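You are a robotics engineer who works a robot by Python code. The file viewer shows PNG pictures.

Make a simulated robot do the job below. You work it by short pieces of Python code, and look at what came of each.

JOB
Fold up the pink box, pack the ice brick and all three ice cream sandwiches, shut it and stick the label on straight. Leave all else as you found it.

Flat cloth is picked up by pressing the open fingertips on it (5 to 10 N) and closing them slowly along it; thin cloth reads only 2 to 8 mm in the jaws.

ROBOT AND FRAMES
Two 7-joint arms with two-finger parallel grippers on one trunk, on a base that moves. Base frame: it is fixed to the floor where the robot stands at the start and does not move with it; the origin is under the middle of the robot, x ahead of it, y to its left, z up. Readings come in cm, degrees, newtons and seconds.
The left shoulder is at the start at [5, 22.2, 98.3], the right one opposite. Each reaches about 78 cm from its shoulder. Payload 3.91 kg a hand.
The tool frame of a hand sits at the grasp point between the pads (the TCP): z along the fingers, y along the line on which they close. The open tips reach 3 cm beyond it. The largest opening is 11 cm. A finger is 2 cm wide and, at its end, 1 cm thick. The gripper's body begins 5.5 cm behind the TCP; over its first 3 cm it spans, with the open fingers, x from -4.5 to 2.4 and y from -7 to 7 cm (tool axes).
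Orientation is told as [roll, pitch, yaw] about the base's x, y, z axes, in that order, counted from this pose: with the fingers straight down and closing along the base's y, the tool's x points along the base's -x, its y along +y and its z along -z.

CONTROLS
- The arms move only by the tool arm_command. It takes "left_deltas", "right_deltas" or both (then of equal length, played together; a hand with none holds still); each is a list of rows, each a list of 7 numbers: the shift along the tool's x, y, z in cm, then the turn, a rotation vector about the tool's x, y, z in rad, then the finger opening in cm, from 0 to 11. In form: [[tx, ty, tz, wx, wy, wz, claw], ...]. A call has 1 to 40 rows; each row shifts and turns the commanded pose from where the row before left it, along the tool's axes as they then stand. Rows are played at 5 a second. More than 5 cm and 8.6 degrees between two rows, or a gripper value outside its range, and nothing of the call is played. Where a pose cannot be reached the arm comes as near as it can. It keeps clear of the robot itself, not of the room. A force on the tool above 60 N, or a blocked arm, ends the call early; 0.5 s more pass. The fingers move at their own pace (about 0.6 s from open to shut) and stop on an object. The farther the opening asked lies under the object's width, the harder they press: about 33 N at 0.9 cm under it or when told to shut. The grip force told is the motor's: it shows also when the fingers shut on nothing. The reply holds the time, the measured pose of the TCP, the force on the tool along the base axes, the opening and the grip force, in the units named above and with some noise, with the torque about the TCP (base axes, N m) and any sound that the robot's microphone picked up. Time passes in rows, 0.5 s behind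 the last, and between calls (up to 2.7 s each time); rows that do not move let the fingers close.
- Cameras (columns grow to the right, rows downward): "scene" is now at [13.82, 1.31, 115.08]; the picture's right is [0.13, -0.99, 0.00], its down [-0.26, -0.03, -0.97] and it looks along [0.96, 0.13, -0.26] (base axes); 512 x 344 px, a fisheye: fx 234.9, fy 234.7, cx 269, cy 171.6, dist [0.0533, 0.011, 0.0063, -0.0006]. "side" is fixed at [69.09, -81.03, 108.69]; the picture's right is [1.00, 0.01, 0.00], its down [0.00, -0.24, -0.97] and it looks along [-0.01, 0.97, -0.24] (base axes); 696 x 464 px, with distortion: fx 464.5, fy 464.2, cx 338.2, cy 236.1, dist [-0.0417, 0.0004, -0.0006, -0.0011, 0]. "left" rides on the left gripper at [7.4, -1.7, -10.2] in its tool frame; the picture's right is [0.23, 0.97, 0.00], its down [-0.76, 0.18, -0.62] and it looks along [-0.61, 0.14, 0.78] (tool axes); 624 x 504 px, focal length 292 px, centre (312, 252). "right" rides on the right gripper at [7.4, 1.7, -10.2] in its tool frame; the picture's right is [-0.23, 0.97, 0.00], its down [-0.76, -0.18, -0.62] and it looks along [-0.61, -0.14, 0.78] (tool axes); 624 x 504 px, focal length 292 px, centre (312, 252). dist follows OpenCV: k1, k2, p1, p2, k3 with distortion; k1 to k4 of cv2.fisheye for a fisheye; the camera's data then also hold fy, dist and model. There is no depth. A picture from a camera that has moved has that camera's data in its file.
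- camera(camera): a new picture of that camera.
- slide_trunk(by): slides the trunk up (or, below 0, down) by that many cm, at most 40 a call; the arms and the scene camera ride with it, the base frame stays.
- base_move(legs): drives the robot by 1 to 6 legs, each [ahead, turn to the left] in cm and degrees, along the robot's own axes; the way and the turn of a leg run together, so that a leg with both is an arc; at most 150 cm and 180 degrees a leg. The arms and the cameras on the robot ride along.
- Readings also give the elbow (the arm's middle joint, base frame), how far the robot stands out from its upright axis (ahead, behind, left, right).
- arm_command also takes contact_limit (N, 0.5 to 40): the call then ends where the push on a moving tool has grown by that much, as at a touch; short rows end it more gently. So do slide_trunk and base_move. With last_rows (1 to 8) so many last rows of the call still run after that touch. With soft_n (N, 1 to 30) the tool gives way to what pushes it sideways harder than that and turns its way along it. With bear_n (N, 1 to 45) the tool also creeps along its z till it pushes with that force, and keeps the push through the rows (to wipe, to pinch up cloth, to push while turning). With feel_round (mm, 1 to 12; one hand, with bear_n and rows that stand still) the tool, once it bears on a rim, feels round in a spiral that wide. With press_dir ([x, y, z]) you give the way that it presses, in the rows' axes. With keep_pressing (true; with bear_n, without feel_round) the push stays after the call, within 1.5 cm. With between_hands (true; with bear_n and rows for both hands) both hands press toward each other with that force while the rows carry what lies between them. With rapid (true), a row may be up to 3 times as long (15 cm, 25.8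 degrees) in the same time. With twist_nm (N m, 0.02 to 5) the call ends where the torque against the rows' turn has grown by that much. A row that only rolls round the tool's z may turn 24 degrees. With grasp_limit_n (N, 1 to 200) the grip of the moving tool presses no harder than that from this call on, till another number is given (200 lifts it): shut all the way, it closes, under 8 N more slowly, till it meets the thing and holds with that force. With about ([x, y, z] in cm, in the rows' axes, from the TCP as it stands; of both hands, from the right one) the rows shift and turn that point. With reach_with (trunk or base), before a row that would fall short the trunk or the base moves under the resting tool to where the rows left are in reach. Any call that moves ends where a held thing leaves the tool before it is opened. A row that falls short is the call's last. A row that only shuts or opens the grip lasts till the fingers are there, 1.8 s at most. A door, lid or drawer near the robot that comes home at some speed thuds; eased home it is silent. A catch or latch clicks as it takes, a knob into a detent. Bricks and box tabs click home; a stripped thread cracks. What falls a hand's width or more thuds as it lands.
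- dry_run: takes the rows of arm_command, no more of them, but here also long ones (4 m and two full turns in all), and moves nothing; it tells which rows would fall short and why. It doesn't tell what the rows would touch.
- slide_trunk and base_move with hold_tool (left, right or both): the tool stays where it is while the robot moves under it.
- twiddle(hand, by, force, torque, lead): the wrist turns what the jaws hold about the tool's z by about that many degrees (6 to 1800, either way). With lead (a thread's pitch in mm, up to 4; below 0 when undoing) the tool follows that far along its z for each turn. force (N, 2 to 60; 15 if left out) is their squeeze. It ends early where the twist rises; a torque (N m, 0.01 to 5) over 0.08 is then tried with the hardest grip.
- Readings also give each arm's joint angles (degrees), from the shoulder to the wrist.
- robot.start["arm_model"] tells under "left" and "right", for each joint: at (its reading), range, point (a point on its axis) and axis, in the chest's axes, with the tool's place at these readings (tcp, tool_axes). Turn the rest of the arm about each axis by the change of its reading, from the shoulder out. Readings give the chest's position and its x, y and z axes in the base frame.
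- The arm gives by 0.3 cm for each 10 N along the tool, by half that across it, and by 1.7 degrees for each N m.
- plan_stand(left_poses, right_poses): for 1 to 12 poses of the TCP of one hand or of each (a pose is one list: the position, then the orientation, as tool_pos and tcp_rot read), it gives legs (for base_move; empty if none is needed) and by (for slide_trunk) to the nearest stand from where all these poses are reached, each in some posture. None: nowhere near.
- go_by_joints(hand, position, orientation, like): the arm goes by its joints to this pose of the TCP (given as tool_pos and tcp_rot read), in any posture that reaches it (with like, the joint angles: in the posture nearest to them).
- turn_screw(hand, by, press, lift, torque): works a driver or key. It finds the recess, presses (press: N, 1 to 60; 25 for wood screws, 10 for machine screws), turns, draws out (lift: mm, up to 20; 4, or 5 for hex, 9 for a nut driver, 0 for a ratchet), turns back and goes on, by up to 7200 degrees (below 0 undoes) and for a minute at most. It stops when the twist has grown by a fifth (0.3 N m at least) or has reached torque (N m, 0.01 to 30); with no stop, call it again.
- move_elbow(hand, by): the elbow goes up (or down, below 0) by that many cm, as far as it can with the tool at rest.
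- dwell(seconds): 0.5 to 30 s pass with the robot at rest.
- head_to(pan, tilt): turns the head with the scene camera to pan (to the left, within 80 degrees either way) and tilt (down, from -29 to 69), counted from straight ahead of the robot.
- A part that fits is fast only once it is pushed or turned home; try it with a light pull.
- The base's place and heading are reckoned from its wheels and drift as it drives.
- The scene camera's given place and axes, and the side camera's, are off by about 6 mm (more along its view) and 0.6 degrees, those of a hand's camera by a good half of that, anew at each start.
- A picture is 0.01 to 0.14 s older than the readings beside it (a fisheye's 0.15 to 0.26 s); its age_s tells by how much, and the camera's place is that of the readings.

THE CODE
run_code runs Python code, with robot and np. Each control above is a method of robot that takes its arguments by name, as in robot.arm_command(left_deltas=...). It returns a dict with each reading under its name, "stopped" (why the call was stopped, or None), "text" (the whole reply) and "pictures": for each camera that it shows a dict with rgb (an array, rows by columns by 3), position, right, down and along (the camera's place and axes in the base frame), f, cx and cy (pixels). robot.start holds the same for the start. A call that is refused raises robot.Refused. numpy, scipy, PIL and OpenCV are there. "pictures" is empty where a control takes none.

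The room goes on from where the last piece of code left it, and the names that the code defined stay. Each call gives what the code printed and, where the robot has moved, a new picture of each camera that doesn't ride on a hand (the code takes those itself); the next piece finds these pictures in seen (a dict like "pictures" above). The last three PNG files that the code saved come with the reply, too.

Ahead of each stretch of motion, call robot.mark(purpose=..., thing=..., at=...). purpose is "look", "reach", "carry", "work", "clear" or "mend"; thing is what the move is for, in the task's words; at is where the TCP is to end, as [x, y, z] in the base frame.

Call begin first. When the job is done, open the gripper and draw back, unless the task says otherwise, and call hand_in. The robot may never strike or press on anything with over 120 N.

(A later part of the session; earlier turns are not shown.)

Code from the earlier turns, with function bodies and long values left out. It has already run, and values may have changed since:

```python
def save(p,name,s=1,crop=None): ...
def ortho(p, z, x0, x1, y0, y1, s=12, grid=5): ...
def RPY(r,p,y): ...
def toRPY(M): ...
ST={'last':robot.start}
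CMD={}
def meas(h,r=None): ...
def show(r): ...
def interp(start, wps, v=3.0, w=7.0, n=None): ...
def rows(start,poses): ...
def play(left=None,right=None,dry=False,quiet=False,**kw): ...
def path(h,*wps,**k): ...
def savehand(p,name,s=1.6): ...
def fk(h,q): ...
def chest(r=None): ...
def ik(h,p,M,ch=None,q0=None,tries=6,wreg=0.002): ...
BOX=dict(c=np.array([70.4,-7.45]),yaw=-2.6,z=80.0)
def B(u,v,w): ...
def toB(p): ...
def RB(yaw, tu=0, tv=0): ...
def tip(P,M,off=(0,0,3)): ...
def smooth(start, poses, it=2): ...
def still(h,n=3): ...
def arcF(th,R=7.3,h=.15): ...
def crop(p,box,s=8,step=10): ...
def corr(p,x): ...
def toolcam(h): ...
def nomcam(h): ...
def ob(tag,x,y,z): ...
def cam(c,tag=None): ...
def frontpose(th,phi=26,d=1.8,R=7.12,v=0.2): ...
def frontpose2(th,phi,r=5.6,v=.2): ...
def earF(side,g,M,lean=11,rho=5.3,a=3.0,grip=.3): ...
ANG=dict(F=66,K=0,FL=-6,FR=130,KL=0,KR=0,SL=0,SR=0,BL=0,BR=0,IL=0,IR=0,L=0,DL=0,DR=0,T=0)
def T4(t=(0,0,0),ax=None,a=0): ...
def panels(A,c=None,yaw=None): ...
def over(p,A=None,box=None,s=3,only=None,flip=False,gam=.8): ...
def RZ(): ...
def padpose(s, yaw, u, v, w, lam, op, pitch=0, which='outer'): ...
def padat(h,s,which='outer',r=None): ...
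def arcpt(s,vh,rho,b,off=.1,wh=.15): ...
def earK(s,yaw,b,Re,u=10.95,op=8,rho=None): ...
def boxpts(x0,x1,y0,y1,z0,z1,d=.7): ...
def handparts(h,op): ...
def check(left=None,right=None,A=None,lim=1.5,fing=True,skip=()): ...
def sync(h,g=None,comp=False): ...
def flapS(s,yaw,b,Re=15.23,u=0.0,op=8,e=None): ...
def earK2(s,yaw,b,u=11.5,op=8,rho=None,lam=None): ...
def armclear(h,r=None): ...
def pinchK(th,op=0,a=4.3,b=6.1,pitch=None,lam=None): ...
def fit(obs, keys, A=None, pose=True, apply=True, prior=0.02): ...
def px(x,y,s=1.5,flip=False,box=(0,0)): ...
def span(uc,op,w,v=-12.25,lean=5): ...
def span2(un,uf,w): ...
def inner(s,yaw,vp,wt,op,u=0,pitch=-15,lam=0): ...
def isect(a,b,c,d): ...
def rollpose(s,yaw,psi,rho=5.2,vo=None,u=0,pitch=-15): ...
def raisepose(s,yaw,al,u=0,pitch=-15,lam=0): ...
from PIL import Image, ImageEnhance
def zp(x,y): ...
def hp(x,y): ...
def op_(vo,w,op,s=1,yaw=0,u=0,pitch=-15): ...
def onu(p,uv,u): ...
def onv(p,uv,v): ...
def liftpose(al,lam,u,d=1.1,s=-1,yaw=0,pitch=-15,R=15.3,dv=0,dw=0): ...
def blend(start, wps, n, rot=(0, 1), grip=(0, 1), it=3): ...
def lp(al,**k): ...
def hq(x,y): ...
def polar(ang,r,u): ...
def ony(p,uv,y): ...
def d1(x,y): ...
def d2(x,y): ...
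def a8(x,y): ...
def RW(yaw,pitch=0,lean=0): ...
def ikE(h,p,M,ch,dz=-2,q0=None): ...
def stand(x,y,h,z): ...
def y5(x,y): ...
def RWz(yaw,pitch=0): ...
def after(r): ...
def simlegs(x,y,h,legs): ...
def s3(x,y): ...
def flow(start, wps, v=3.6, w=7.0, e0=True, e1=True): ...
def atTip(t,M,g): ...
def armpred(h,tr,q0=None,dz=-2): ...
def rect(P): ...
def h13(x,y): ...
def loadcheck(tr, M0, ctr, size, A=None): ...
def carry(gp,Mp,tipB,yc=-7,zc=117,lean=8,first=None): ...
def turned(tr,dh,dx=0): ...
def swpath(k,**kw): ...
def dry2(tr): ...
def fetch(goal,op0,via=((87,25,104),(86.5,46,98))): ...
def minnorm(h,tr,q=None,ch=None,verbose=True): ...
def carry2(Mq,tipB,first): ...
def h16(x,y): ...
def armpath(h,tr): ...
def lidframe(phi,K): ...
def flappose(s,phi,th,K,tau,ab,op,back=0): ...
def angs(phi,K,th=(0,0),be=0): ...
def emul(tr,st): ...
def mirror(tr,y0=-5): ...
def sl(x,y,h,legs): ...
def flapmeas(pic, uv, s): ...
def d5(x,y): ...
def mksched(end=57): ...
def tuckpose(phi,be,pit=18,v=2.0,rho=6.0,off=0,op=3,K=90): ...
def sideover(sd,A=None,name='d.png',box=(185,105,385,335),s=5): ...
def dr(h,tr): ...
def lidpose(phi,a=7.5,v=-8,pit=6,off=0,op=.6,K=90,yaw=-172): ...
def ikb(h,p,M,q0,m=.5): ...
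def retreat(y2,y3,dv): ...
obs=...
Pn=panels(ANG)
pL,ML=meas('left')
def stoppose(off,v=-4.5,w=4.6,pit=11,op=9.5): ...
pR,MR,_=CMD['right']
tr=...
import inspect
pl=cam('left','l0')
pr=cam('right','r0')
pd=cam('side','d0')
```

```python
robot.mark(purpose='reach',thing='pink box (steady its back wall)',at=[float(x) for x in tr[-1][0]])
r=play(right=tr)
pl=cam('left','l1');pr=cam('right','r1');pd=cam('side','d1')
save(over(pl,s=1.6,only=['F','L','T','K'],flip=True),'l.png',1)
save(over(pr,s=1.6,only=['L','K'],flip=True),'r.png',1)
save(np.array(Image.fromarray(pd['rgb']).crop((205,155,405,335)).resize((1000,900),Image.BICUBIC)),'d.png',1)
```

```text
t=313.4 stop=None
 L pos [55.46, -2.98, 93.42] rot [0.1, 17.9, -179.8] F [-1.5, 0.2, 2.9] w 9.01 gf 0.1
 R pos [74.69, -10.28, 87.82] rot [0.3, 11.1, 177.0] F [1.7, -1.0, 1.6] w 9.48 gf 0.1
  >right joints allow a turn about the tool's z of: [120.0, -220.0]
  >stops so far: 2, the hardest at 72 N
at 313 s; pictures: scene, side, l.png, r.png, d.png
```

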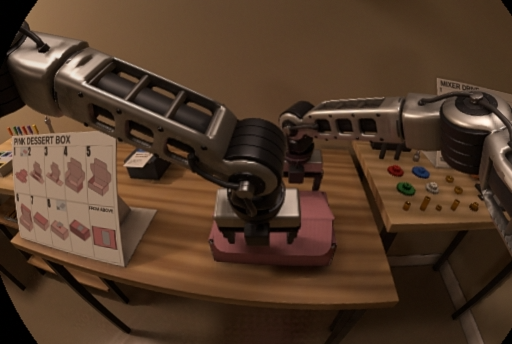

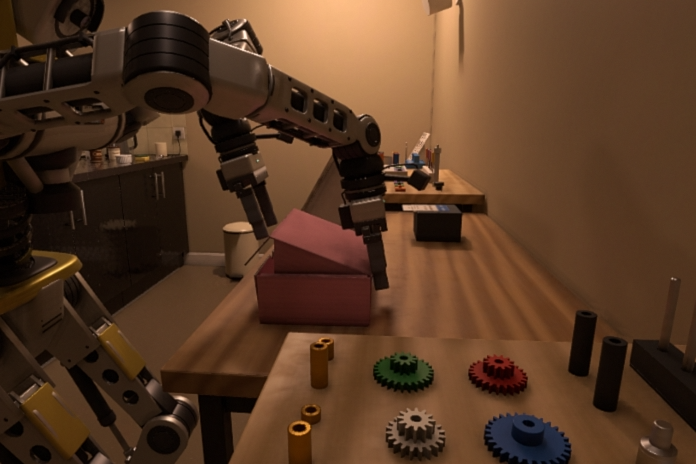

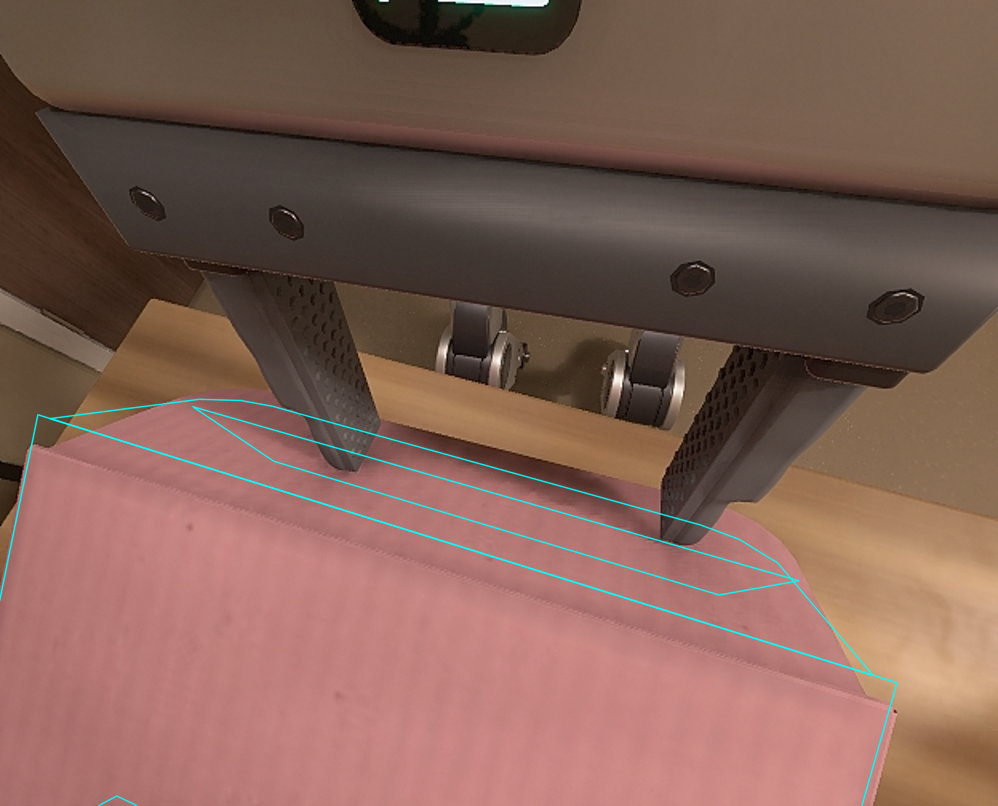

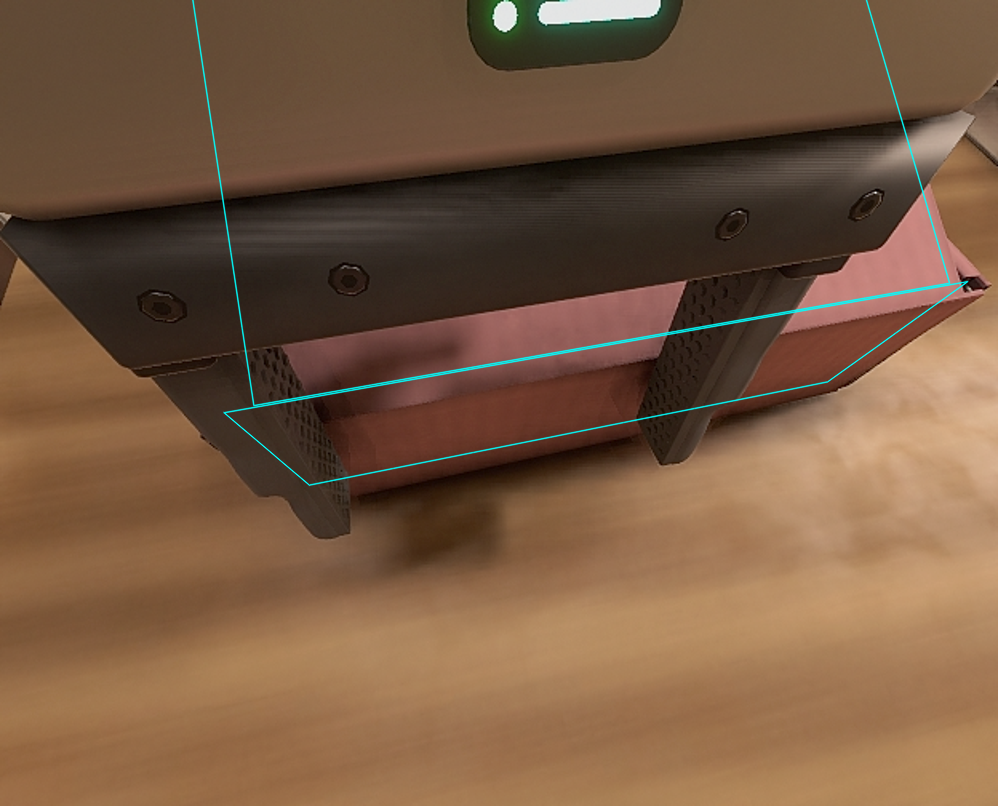

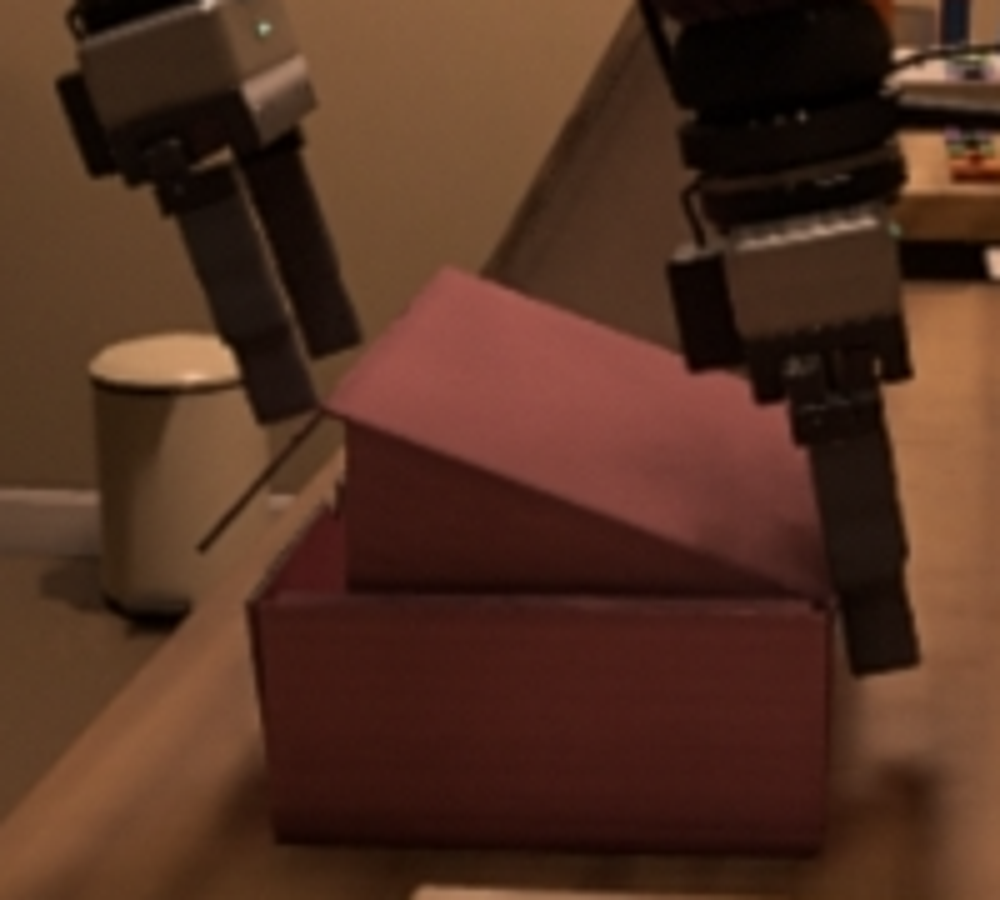

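```python
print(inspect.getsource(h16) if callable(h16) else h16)
obs=[(pl,h16(32,447),'L',1),(pl,h16(896,711),'L',2),(pl,h16(385,421),'T',3,4),(pl,h16(640,481),'T',3,4),(pl,h16(875,790),'L',2,3),(pl,h16(3,600),'L',0,1),
(pr,h16(350,418),'L',0,3),(pr,h16(650,358),'L',0,3),(pr,h16(820,323),'L',0,3),(pr,h16(380,492),'K',0,3),(pr,h16(630,440),'K',0,3),(pr,h16(830,392),'K',0,3)]
fit(obs,['K','L','T'])
print(BOX,180-ANG['K']-ANG['L'],ANG['T'])
P=panels(ANG);print('tip',toB(P['T'][3]).round(2),'crease',toB(P['T'][0]).round(2))
for h in('left','right'):
    p,M=meas(h);o=CMD[h][2]/2+.5
    print(h,[toB(p+M@[x,y,3]).round(2) for x in(1,-1) for y in(o,-o)])
save(over(pl,s=1.6,only=['F','L','T','K'],flip=True),'l.png',1)
save(over(pr,s=1.6,only=['L','K'],flip=True),'r.png',1)
```

```text
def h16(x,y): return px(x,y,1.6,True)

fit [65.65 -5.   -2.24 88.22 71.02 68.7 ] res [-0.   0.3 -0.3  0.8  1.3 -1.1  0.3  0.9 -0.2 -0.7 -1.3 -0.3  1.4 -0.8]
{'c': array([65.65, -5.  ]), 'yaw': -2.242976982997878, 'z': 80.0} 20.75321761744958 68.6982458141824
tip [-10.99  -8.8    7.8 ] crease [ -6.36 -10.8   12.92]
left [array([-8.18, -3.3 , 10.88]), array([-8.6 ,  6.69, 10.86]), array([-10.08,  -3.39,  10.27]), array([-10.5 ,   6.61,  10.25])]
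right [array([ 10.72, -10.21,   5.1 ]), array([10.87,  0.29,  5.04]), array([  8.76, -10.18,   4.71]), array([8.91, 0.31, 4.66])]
at 313 s; pictures: l.png, r.png
```

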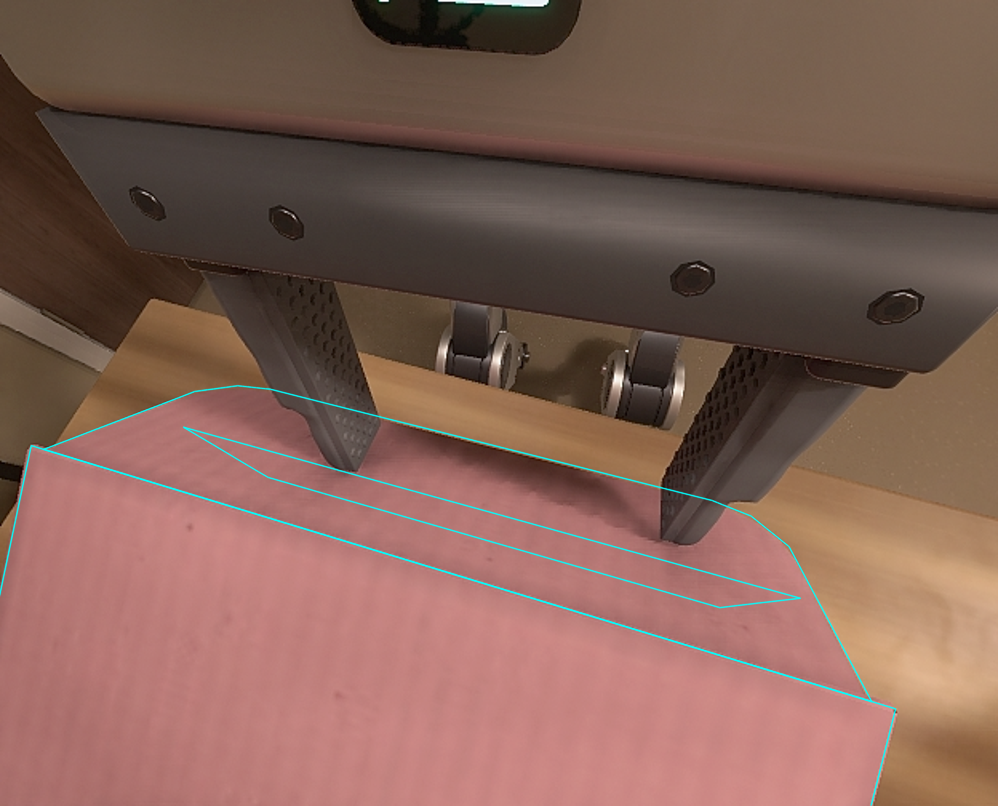

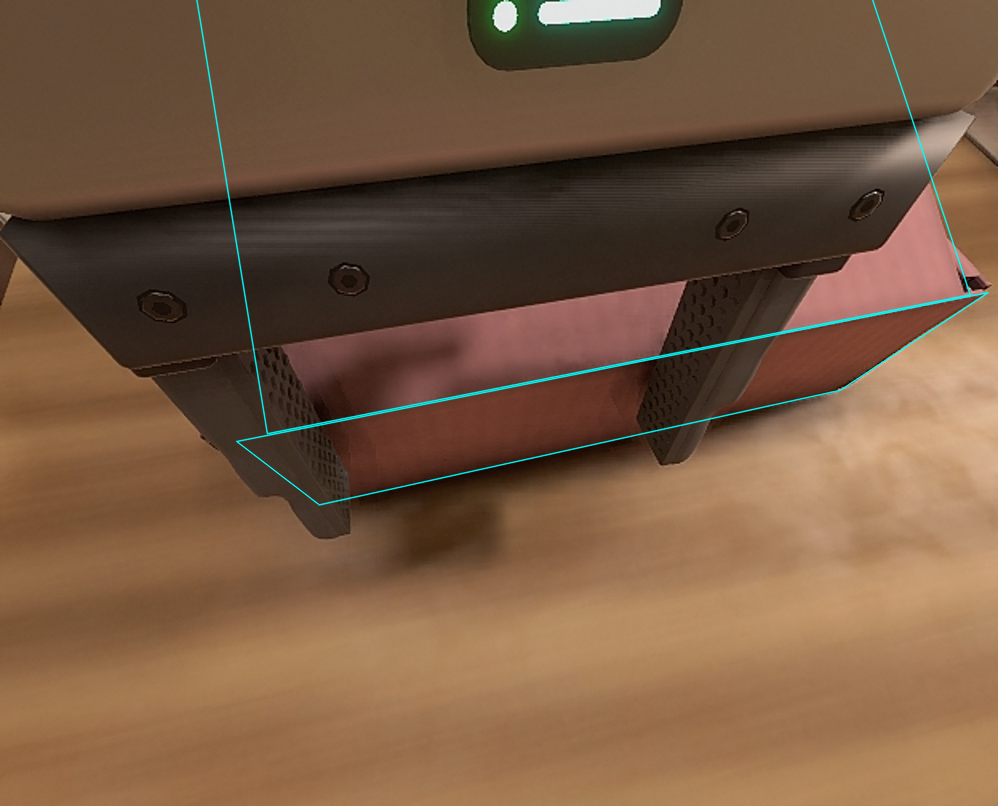

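```python
def cpt(phi,be,rho=2.73,K=None):
    H,ea,en=lidframe(phi,K or ANG['K']);b=np.radians(be)
    et=np.cos(b)*ea+np.sin(b)*en;nt=-(np.cos(b)*en-np.sin(b)*ea)
    return H+15.6*ea+rho*et+.125*nt, H+15.6*ea+6.9*et
C0=cpt(20.75,68.7)[0];L0=[CMD['left'][0].copy(),CMD['left'][1].copy(),CMD['left'][2]]
print(C0)
def lp(phi,be,cx=0,cz=0):
    C,T_=cpt(phi,be);print(phi,be,'contact',C.round(2),'tip',T_.round(2))
    return (L0[0]+RZ()@(C-C0+[cx,0,cz]),L0[1],9)
w=[lp(24,77,.15,0),lp(27,88,.35,.05),lp(27,100,.6,.05)]
tl=flow(tuple(CMD['left']),w,v=.5)
print(len(tl),dr('left',tl))
check(left=tl,A=angs(27,88.2,(89.5,89.5),100),fing=False)
robot.mark(purpose='work',thing='pink box (tuck flap of the lid)',at=[float(x) for x in tl[-1][0]])
r=play(left=tl)
pl=cam('left','l2');pr=cam('right','r2');pd=cam('side','d2')
A=angs(27,88.2,(89.5,89.5),100)
save(over(pl,A,s=1.6,only=['F','L','T','K'],flip=True),'l.png',1)
save(over(pr,A,s=1.6,only=['L','K'],flip=True),'r.png',1)
save(np.array(Image.fromarray(pd['rgb']).crop((205,155,405,335)).resize((1000,900),Image.BICUBIC)),'d.png',1)
```

```text
[-8.28  0.   10.98]
24 77 contact [-7.77  0.   11.64] tip [-10.18   0.     8.23]
27 88 contact [-7.11  0.   12.15] tip [-9.02  0.    8.44]
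27 100 contact [-6.59  0.   11.9 ] tip [-7.69  0.    7.88]
9 every row is in reach
near: {}
t=315.5 stop=None
 L pos [57.38, -2.92, 94.47] rot [0.1, 17.4, 179.8] F [-6.7, -1.2, 2.0] w 9.02 gf 0.1
 R pos [74.73, -10.29, 87.79] rot [0.2, 11.1, 177.0] F [3.7, -0.1, 1.4] w 9.49 gf 0.4
  >left joints allow a turn about the tool's z of: [260.0, -80.0]
  >stops so far: 2, the hardest at 72 N
at 316 s; pictures: scene, side, l.png, r.png, d.png
```

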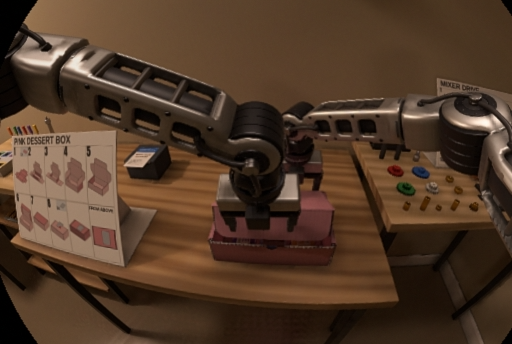

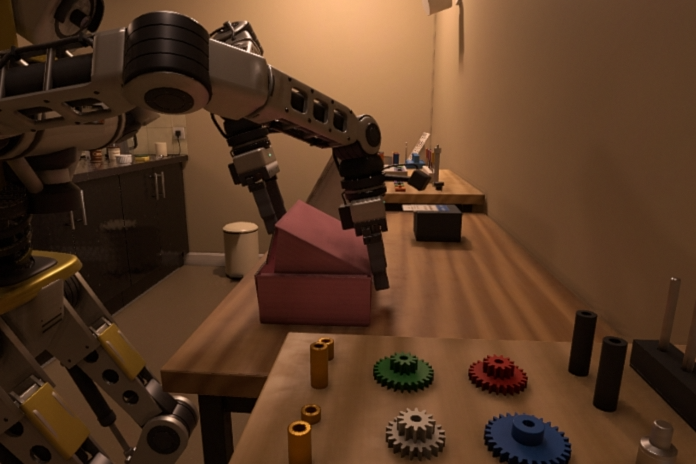

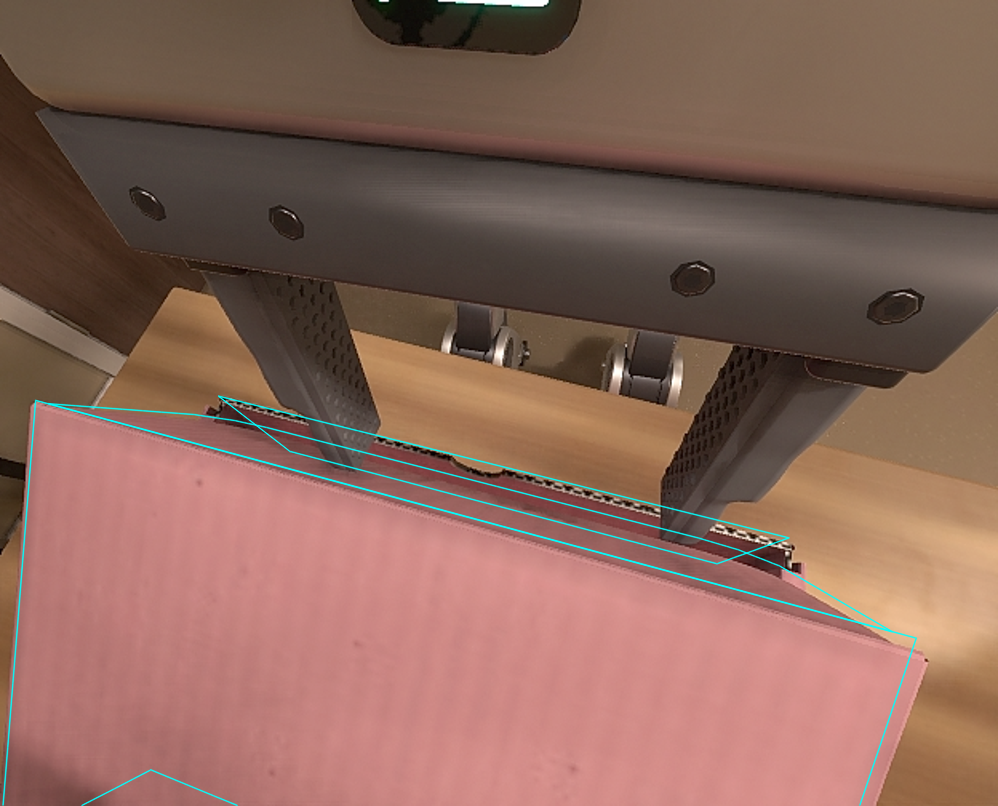

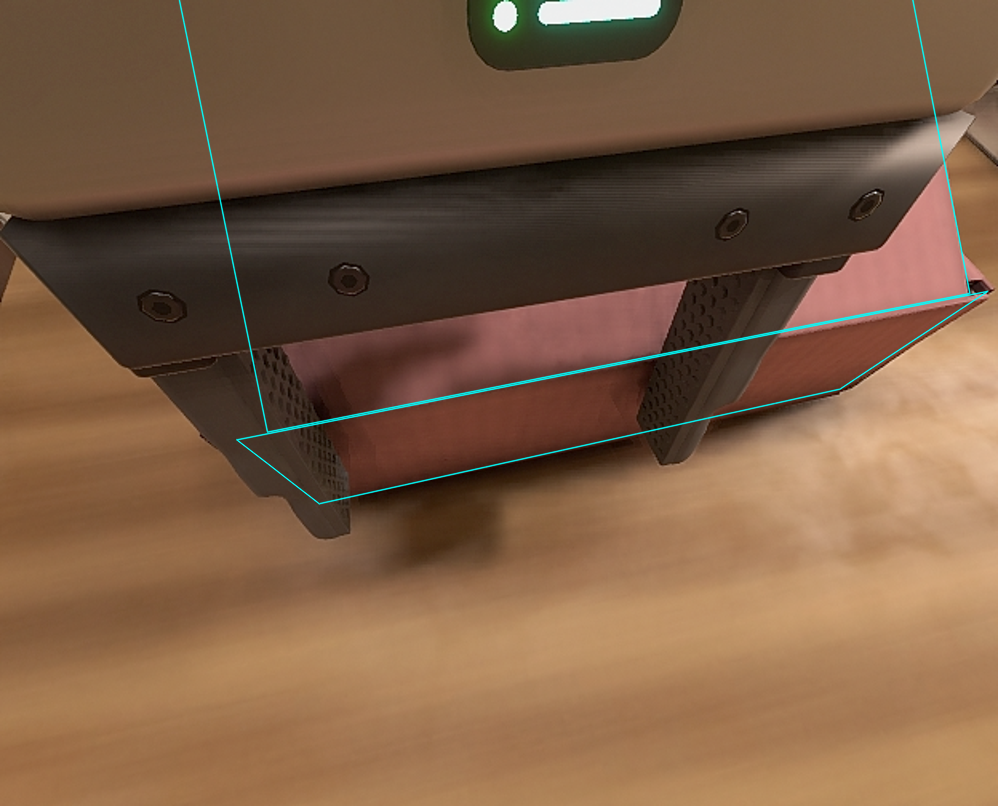

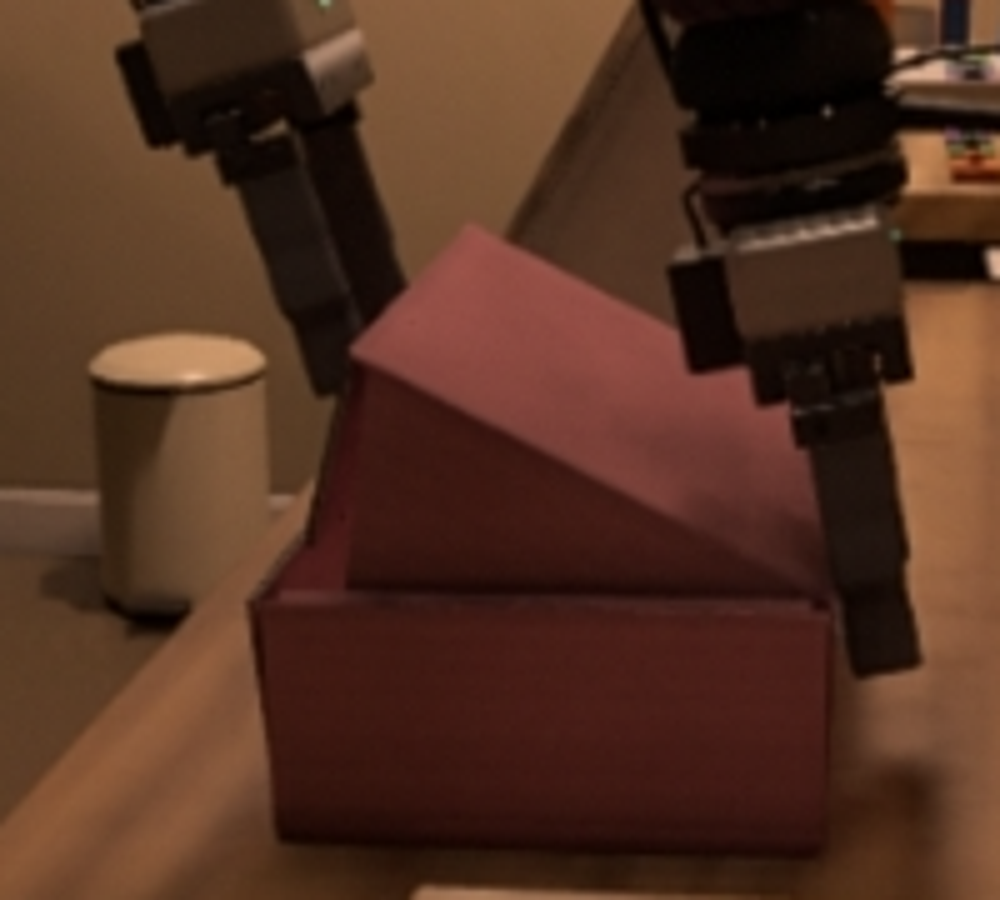

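```python
save(np.ascontiguousarray(pl['rgb'][::-1,::-1]),'z.png',2.5,crop=(110,230,560,440))
ANG.update(angs(27,88.2,(89.5,89.5),100))
obs=[(pl,h16(31,402),'L',1),(pl,h16(928,660),'L',2),(pl,h16(875,790),'L',2,3),(pl,h16(17,600),'L',0,1),(pl,h16(400,442),'F',1,2),(pl,h16(600,494),'F',1,2),
(pr,h16(350,419),'L',0,3),(pr,h16(650,361),'L',0,3),(pr,h16(820,327),'L',0,3),(pr,h16(380,493),'K',0,3),(pr,h16(630,443),'K',0,3),(pr,h16(830,396),'K',0,3)]
fit(obs,['K','L','F'])
print(BOX,180-ANG['K']-ANG['L'],ANG['T'])
P=panels(ANG);print('tip',toB(P['T'][3]).round(2),'crease',toB(P['T'][0]).round(2),'F',toB(P['F'][1]))
for h in('left','right'):
    p,M=meas(h);o=CMD[h][2]/2+.5
    print(h,[toB(p+M@[x,y,3]).round(2) for x in(1,-1) for y in(o,-o)])
save(over(pl,s=1.6,only=['F','L','T'],flip=True),'l.png',1)
```

```text
fit [65.84 -5.   -2.88 88.65 63.69 83.8 ] res [ 0.1 -0.3  0.2  0.5  1.2  0.2 -0.   0.   0.8 -0.2 -1.2 -0.1  1.3 -1.4]
{'c': array([65.84, -5.  ]), 'yaw': -2.8795160862911438, 'z': 80.0} 27.662135024995138 100
tip [-7.74 -8.8   8.07] crease [ -5.65 -10.8   14.64] F [-8.77 12.08  7.26]
left [array([-6.47, -3.26, 11.91]), array([-6.93,  6.73, 11.9 ]), array([-8.38, -3.35, 11.32]), array([-8.84,  6.64, 11.3 ])]
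right [array([ 10.69, -10.1 ,   5.06]), array([10.72,  0.4 ,  5.02]), array([  8.73, -10.1 ,   4.67]), array([8.76, 0.4 , 4.64])]
at 316 s; pictures: z.png, l.png
```

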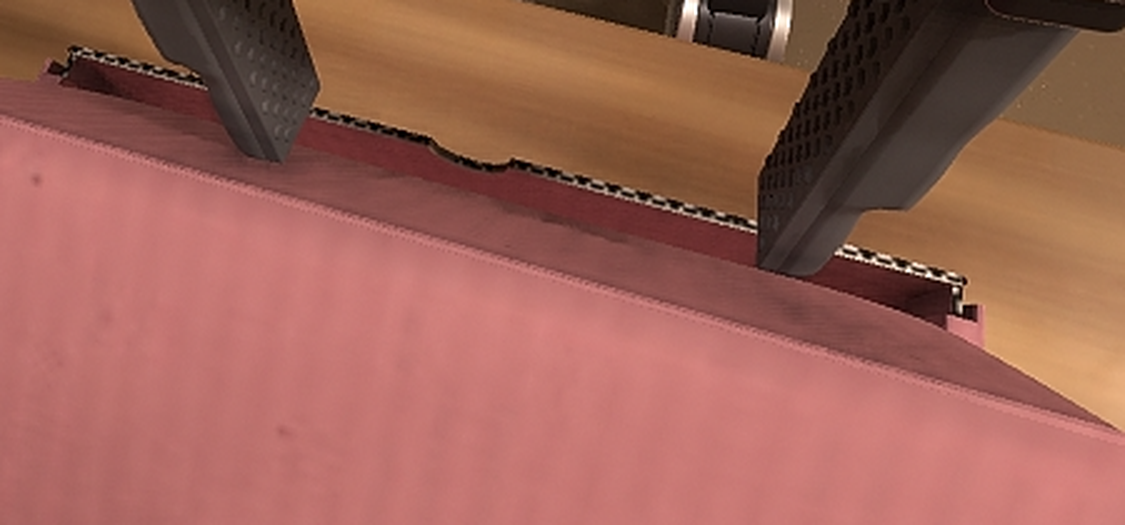

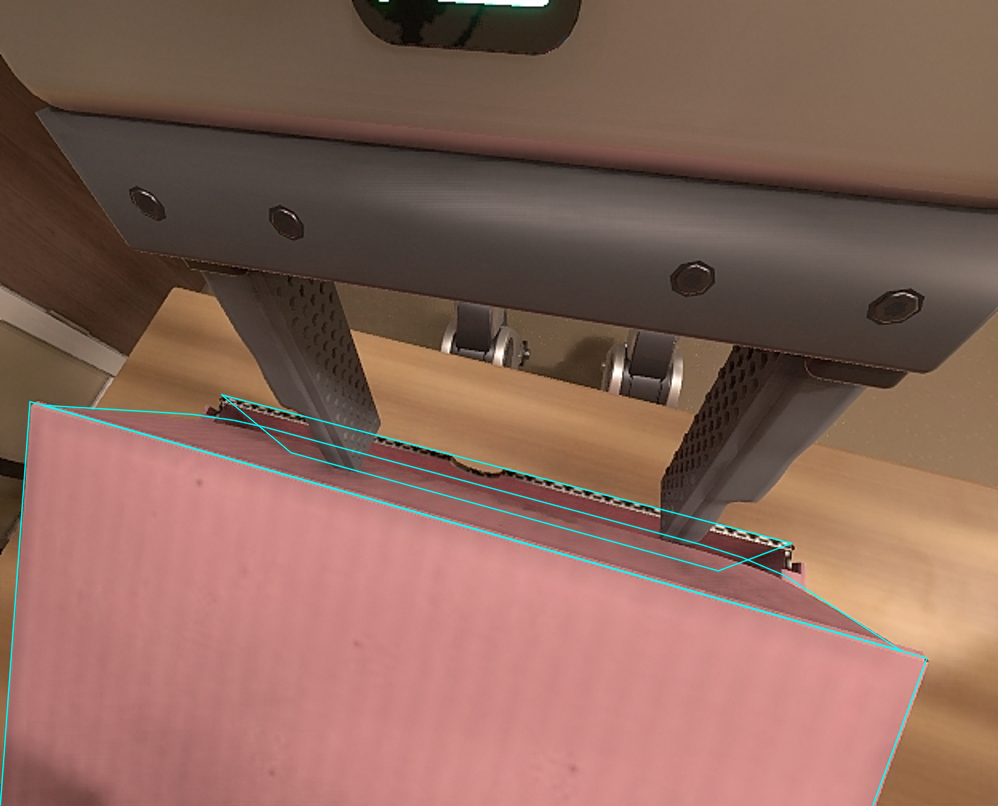

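```python
_cpt=cpt
C0=cpt(27.66,103.5,2.85)[0];L0=[CMD['left'][0].copy(),CMD['left'][1].copy(),9]
def lp(phi,be,cx=0,cz=0):
    C,T_=cpt(phi,be,2.85);print(phi,be,'contact',C.round(2),'tip',T_.round(2))
    return (L0[0]+RZ()@(C-C0+[cx,0,cz]),L0[1],9)
w=[lp(23,101.5,0,-.05),lp(18.5,98.5,0,-.1),lp(14,95,-.05,-.12)]
tl=flow(tuple(CMD['left']),w,v=.5)
print(len(tl),dr('left',tl))
robot.mark(purpose='work',thing='pink box (tuck the lid in)',at=[float(x) for x in tl[-1][0]])
r=play(left=tl,contact_limit=7)
pl=cam('left','l3');pr=cam('right','r3');pd=cam('side','d3')
A=angs(14,88.6,(89.5,89.5),95)
save(over(pl,A,s=1.6,only=['F','L'],flip=True),'l.png',1)
save(np.array(Image.fromarray(pd['rgb']).crop((205,155,405,335)).resize((1000,900),Image.BICUBIC)),'d.png',1)
```

```text
23 101.5 contact [-6.88  0.   10.73] tip [-7.56  0.    6.73]
18.5 98.5 contact [-7.24  0.    9.56] tip [-7.82  0.    5.55]
14 95 contact [-7.54  0.    8.38] tip [-8.05  0.    4.36]
11 every row is in reach
t=318.0 stop=None
 L pos [56.67, -2.82, 90.74] rot [0.0, 17.7, -179.8] F [-1.6, 0.5, 0.8] w 9.02 gf 0.0
 R pos [74.73, -10.29, 87.8] rot [0.2, 11.1, 177.0] F [3.6, -1.3, 2.3] w 9.48 gf 0.1
  >left joints allow a turn about the tool's z of: [270.0, -70.0]
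  >stops so far: 2, the hardest at 72 N
at 318 s; pictures: scene, side, l.png, d.png
```

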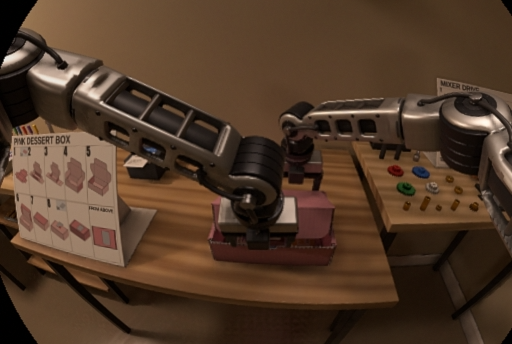

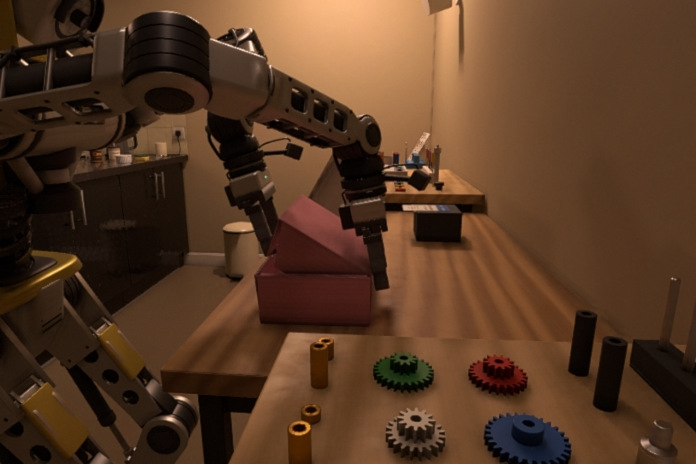

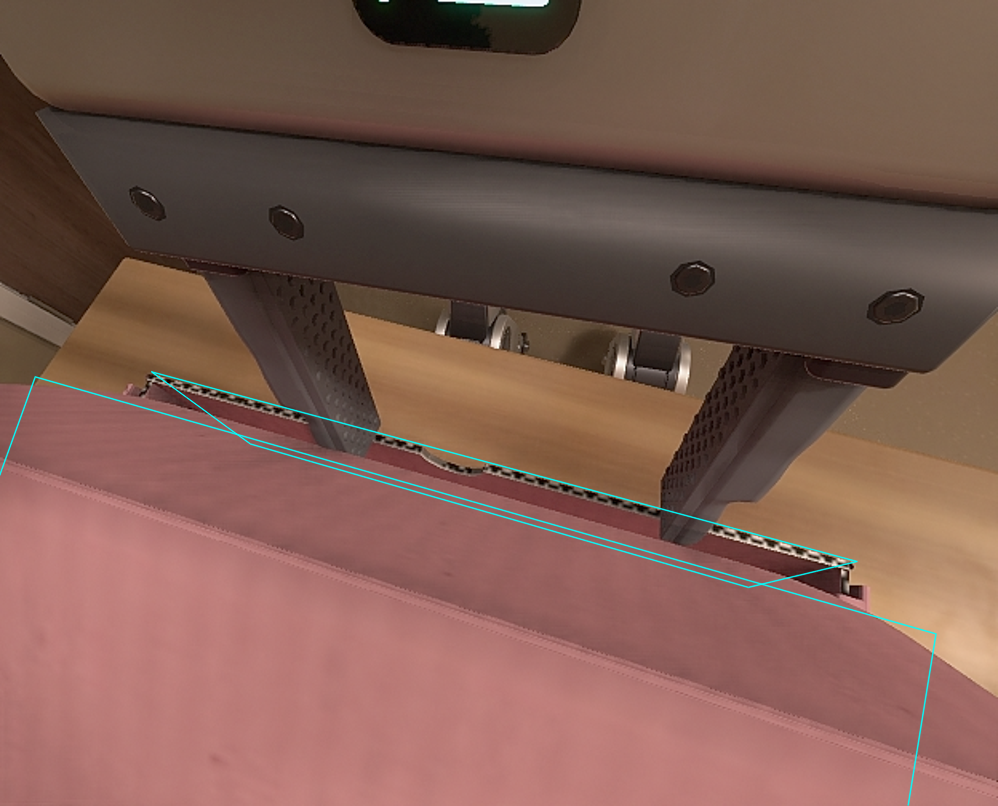

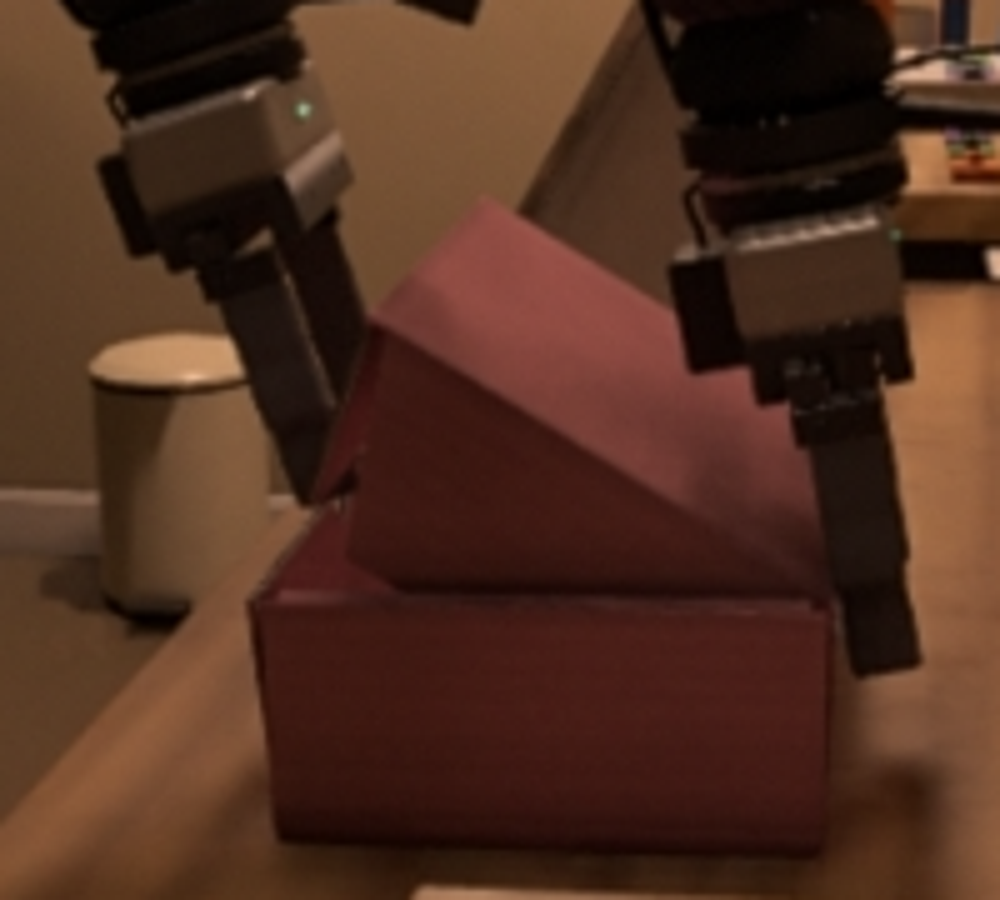

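```python
ANG.update(angs(32,88.6,(89.5,89.5),100))
obs=[(pl,h16(3,459),'L',1,2),(pl,h16(500,622),'L',1,2),(pl,h16(990,787),'L',1,2),(pl,h16(250,426),'T',3,4),(pl,h16(500,497),'T',3,4),(pl,h16(640,537),'T',3,4),(pl,h16(400,442),'F',1,2),(pl,h16(600,497),'F',1,2),(pl,h16(800,551),'F',1,2)]
fit(obs,['L','T','F'],pose=False)
print(BOX,180-ANG['K']-ANG['L'],ANG['T'])
P=panels(ANG);print('tip',toB(P['T'][3]).round(2),'crease',toB(P['T'][0]).round(2),'F',toB(P['F'][1]))
for h in('left','right'):
    p,M=meas(h);o=CMD[h][2]/2+.5
    print(h,[toB(p+M@[x,y,3]).round(2) for x in(1,-1) for y in(o,-o)])
save(over(pl,s=1.6,only=['F','L','T'],flip=True),'l.png',1)
save(over(pr,s=1.6,only=['L','K'],flip=True),'r.png',1)
save(np.array(Image.fromarray(seen['scene']['rgb']).crop((190,160,350,280)).resize((1120,840),Image.BICUBIC)),'s.png',1)
```

```text
fit [ 65.84  -5.    -2.88  59.66 100.95  84.72] res [-0.4 -0.4  1.2 -0.5 -0.   0.4  0.4 -0.2 -0.1]
{'c': array([65.84, -5.  ]), 'yaw': -2.8795160862911438, 'z': 80.0} 31.738589068985384 100.9479108653198
tip [-7.54 -8.8   9.15] crease [ -5.09 -10.8   15.6 ] F [-8.66 12.08  7.27]
left [array([-7.14, -3.18,  8.19]), array([-7.67,  6.81,  8.19]), array([-9.04, -3.28,  7.58]), array([-9.57,  6.71,  7.58])]
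right [array([ 10.69, -10.1 ,   5.07]), array([10.72,  0.4 ,  5.03]), array([  8.73, -10.1 ,   4.68]), array([8.76, 0.4 , 4.65])]
at 318 s; pictures: l.png, r.png, s.png
```

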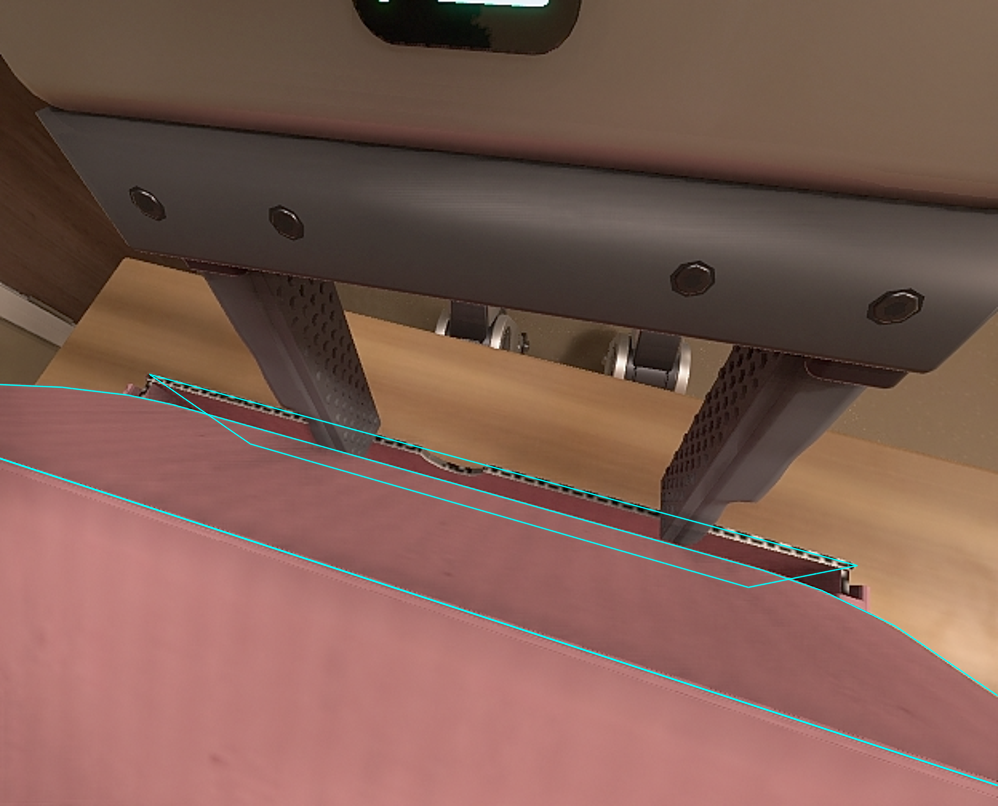

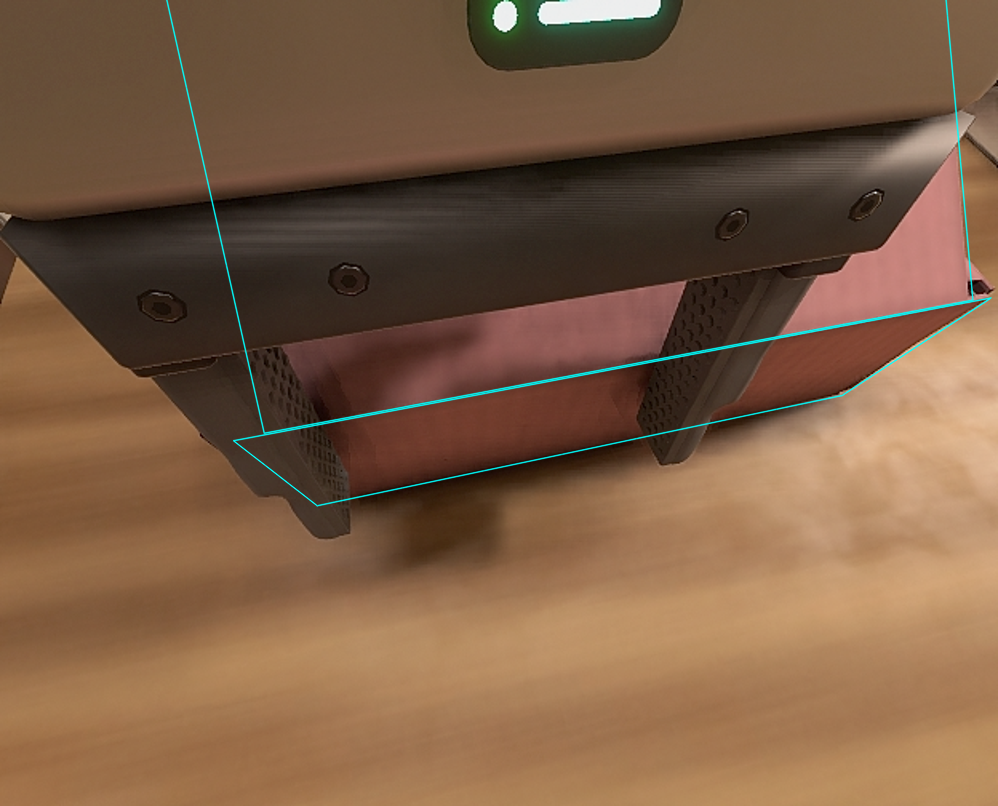

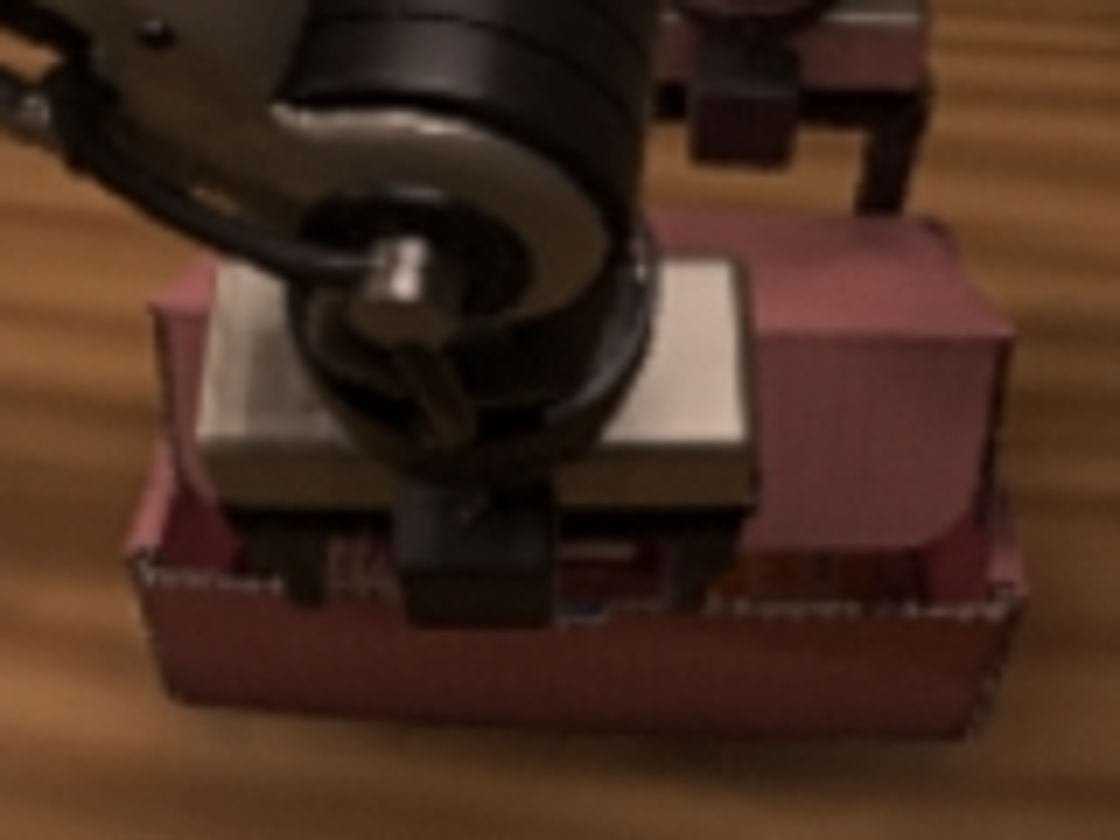

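```python
K_=ANG['K']
def lidp(phi,off=0,a=8.5,v=-7.5,op=3): return lidpose(phi,a=a,v=v,pit=6,off=off,op=op,K=K_,yaw=180)
Mr=CMD['right'][1]
w=[atTip(B(10.0,-4.9,7.2),Mr,9.5),(atTip(B(9.2,-5.4,10.2),Mr,8)[0],None,8),(atTip(B(5.8,-6.8,13.2),lidp(30)[1],5)[0],None,4.5),lidp(31.7,1.1),lidp(31.7,.35)]
tr=flow(tuple(CMD['right']),w)
for p,M,g in tr: print(toB(p+3*M[:,2]).round(1),np.round(toRPY(M),0),round(g,1))
check(right=tr)
print(dr('right',tr))
tr2=flow(tr[-1],[lidp(29),lidp(25),lidp(21.5,-.2)],v=.5)
check(right=tr2,A=lambda i:angs(np.interp(i,[0,len(tr2)-1],[31.7,21.5]),K_,(89.5,89.5),102),fing=False)
```

```text
[ 9.9 -4.8  5.6] [  0.  11. 177.] 9.5
[10.  -4.9  7.4] [  0.  11. 177.] 9.4
[ 9.2 -5.4 10.1] [  0.  10. 177.] 8.0
[ 7.2 -6.3 12.7] [  0.   8. 177.] 5.7
[ 4.5 -7.2 13.2] [  0.   7. 177.] 3.9
[ 2.6 -7.5 13. ] [  0.   6. 177.] 3.0
[ 2.2 -7.5 12.4] [  0.   6. 177.] 3.0
near: {'left fing-F': (0.3, 0), 'left fing-T': (0.1, 6), 'right fing-K': (0.3, 0), 'right fing-L': (0.4, 0), 'right fing-DR': (0.9, 0), 'right fing-SR': (1.4, 0), 'right fing-BR': (1.1, 0), 'right fing-IR': (1.1, 0), 'right body-LEFT': (2.3, 6)}
every row is in reach
near: {'right body-LEFT': (2.2, 4)}
at 318 s; pictures: scene, side
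```

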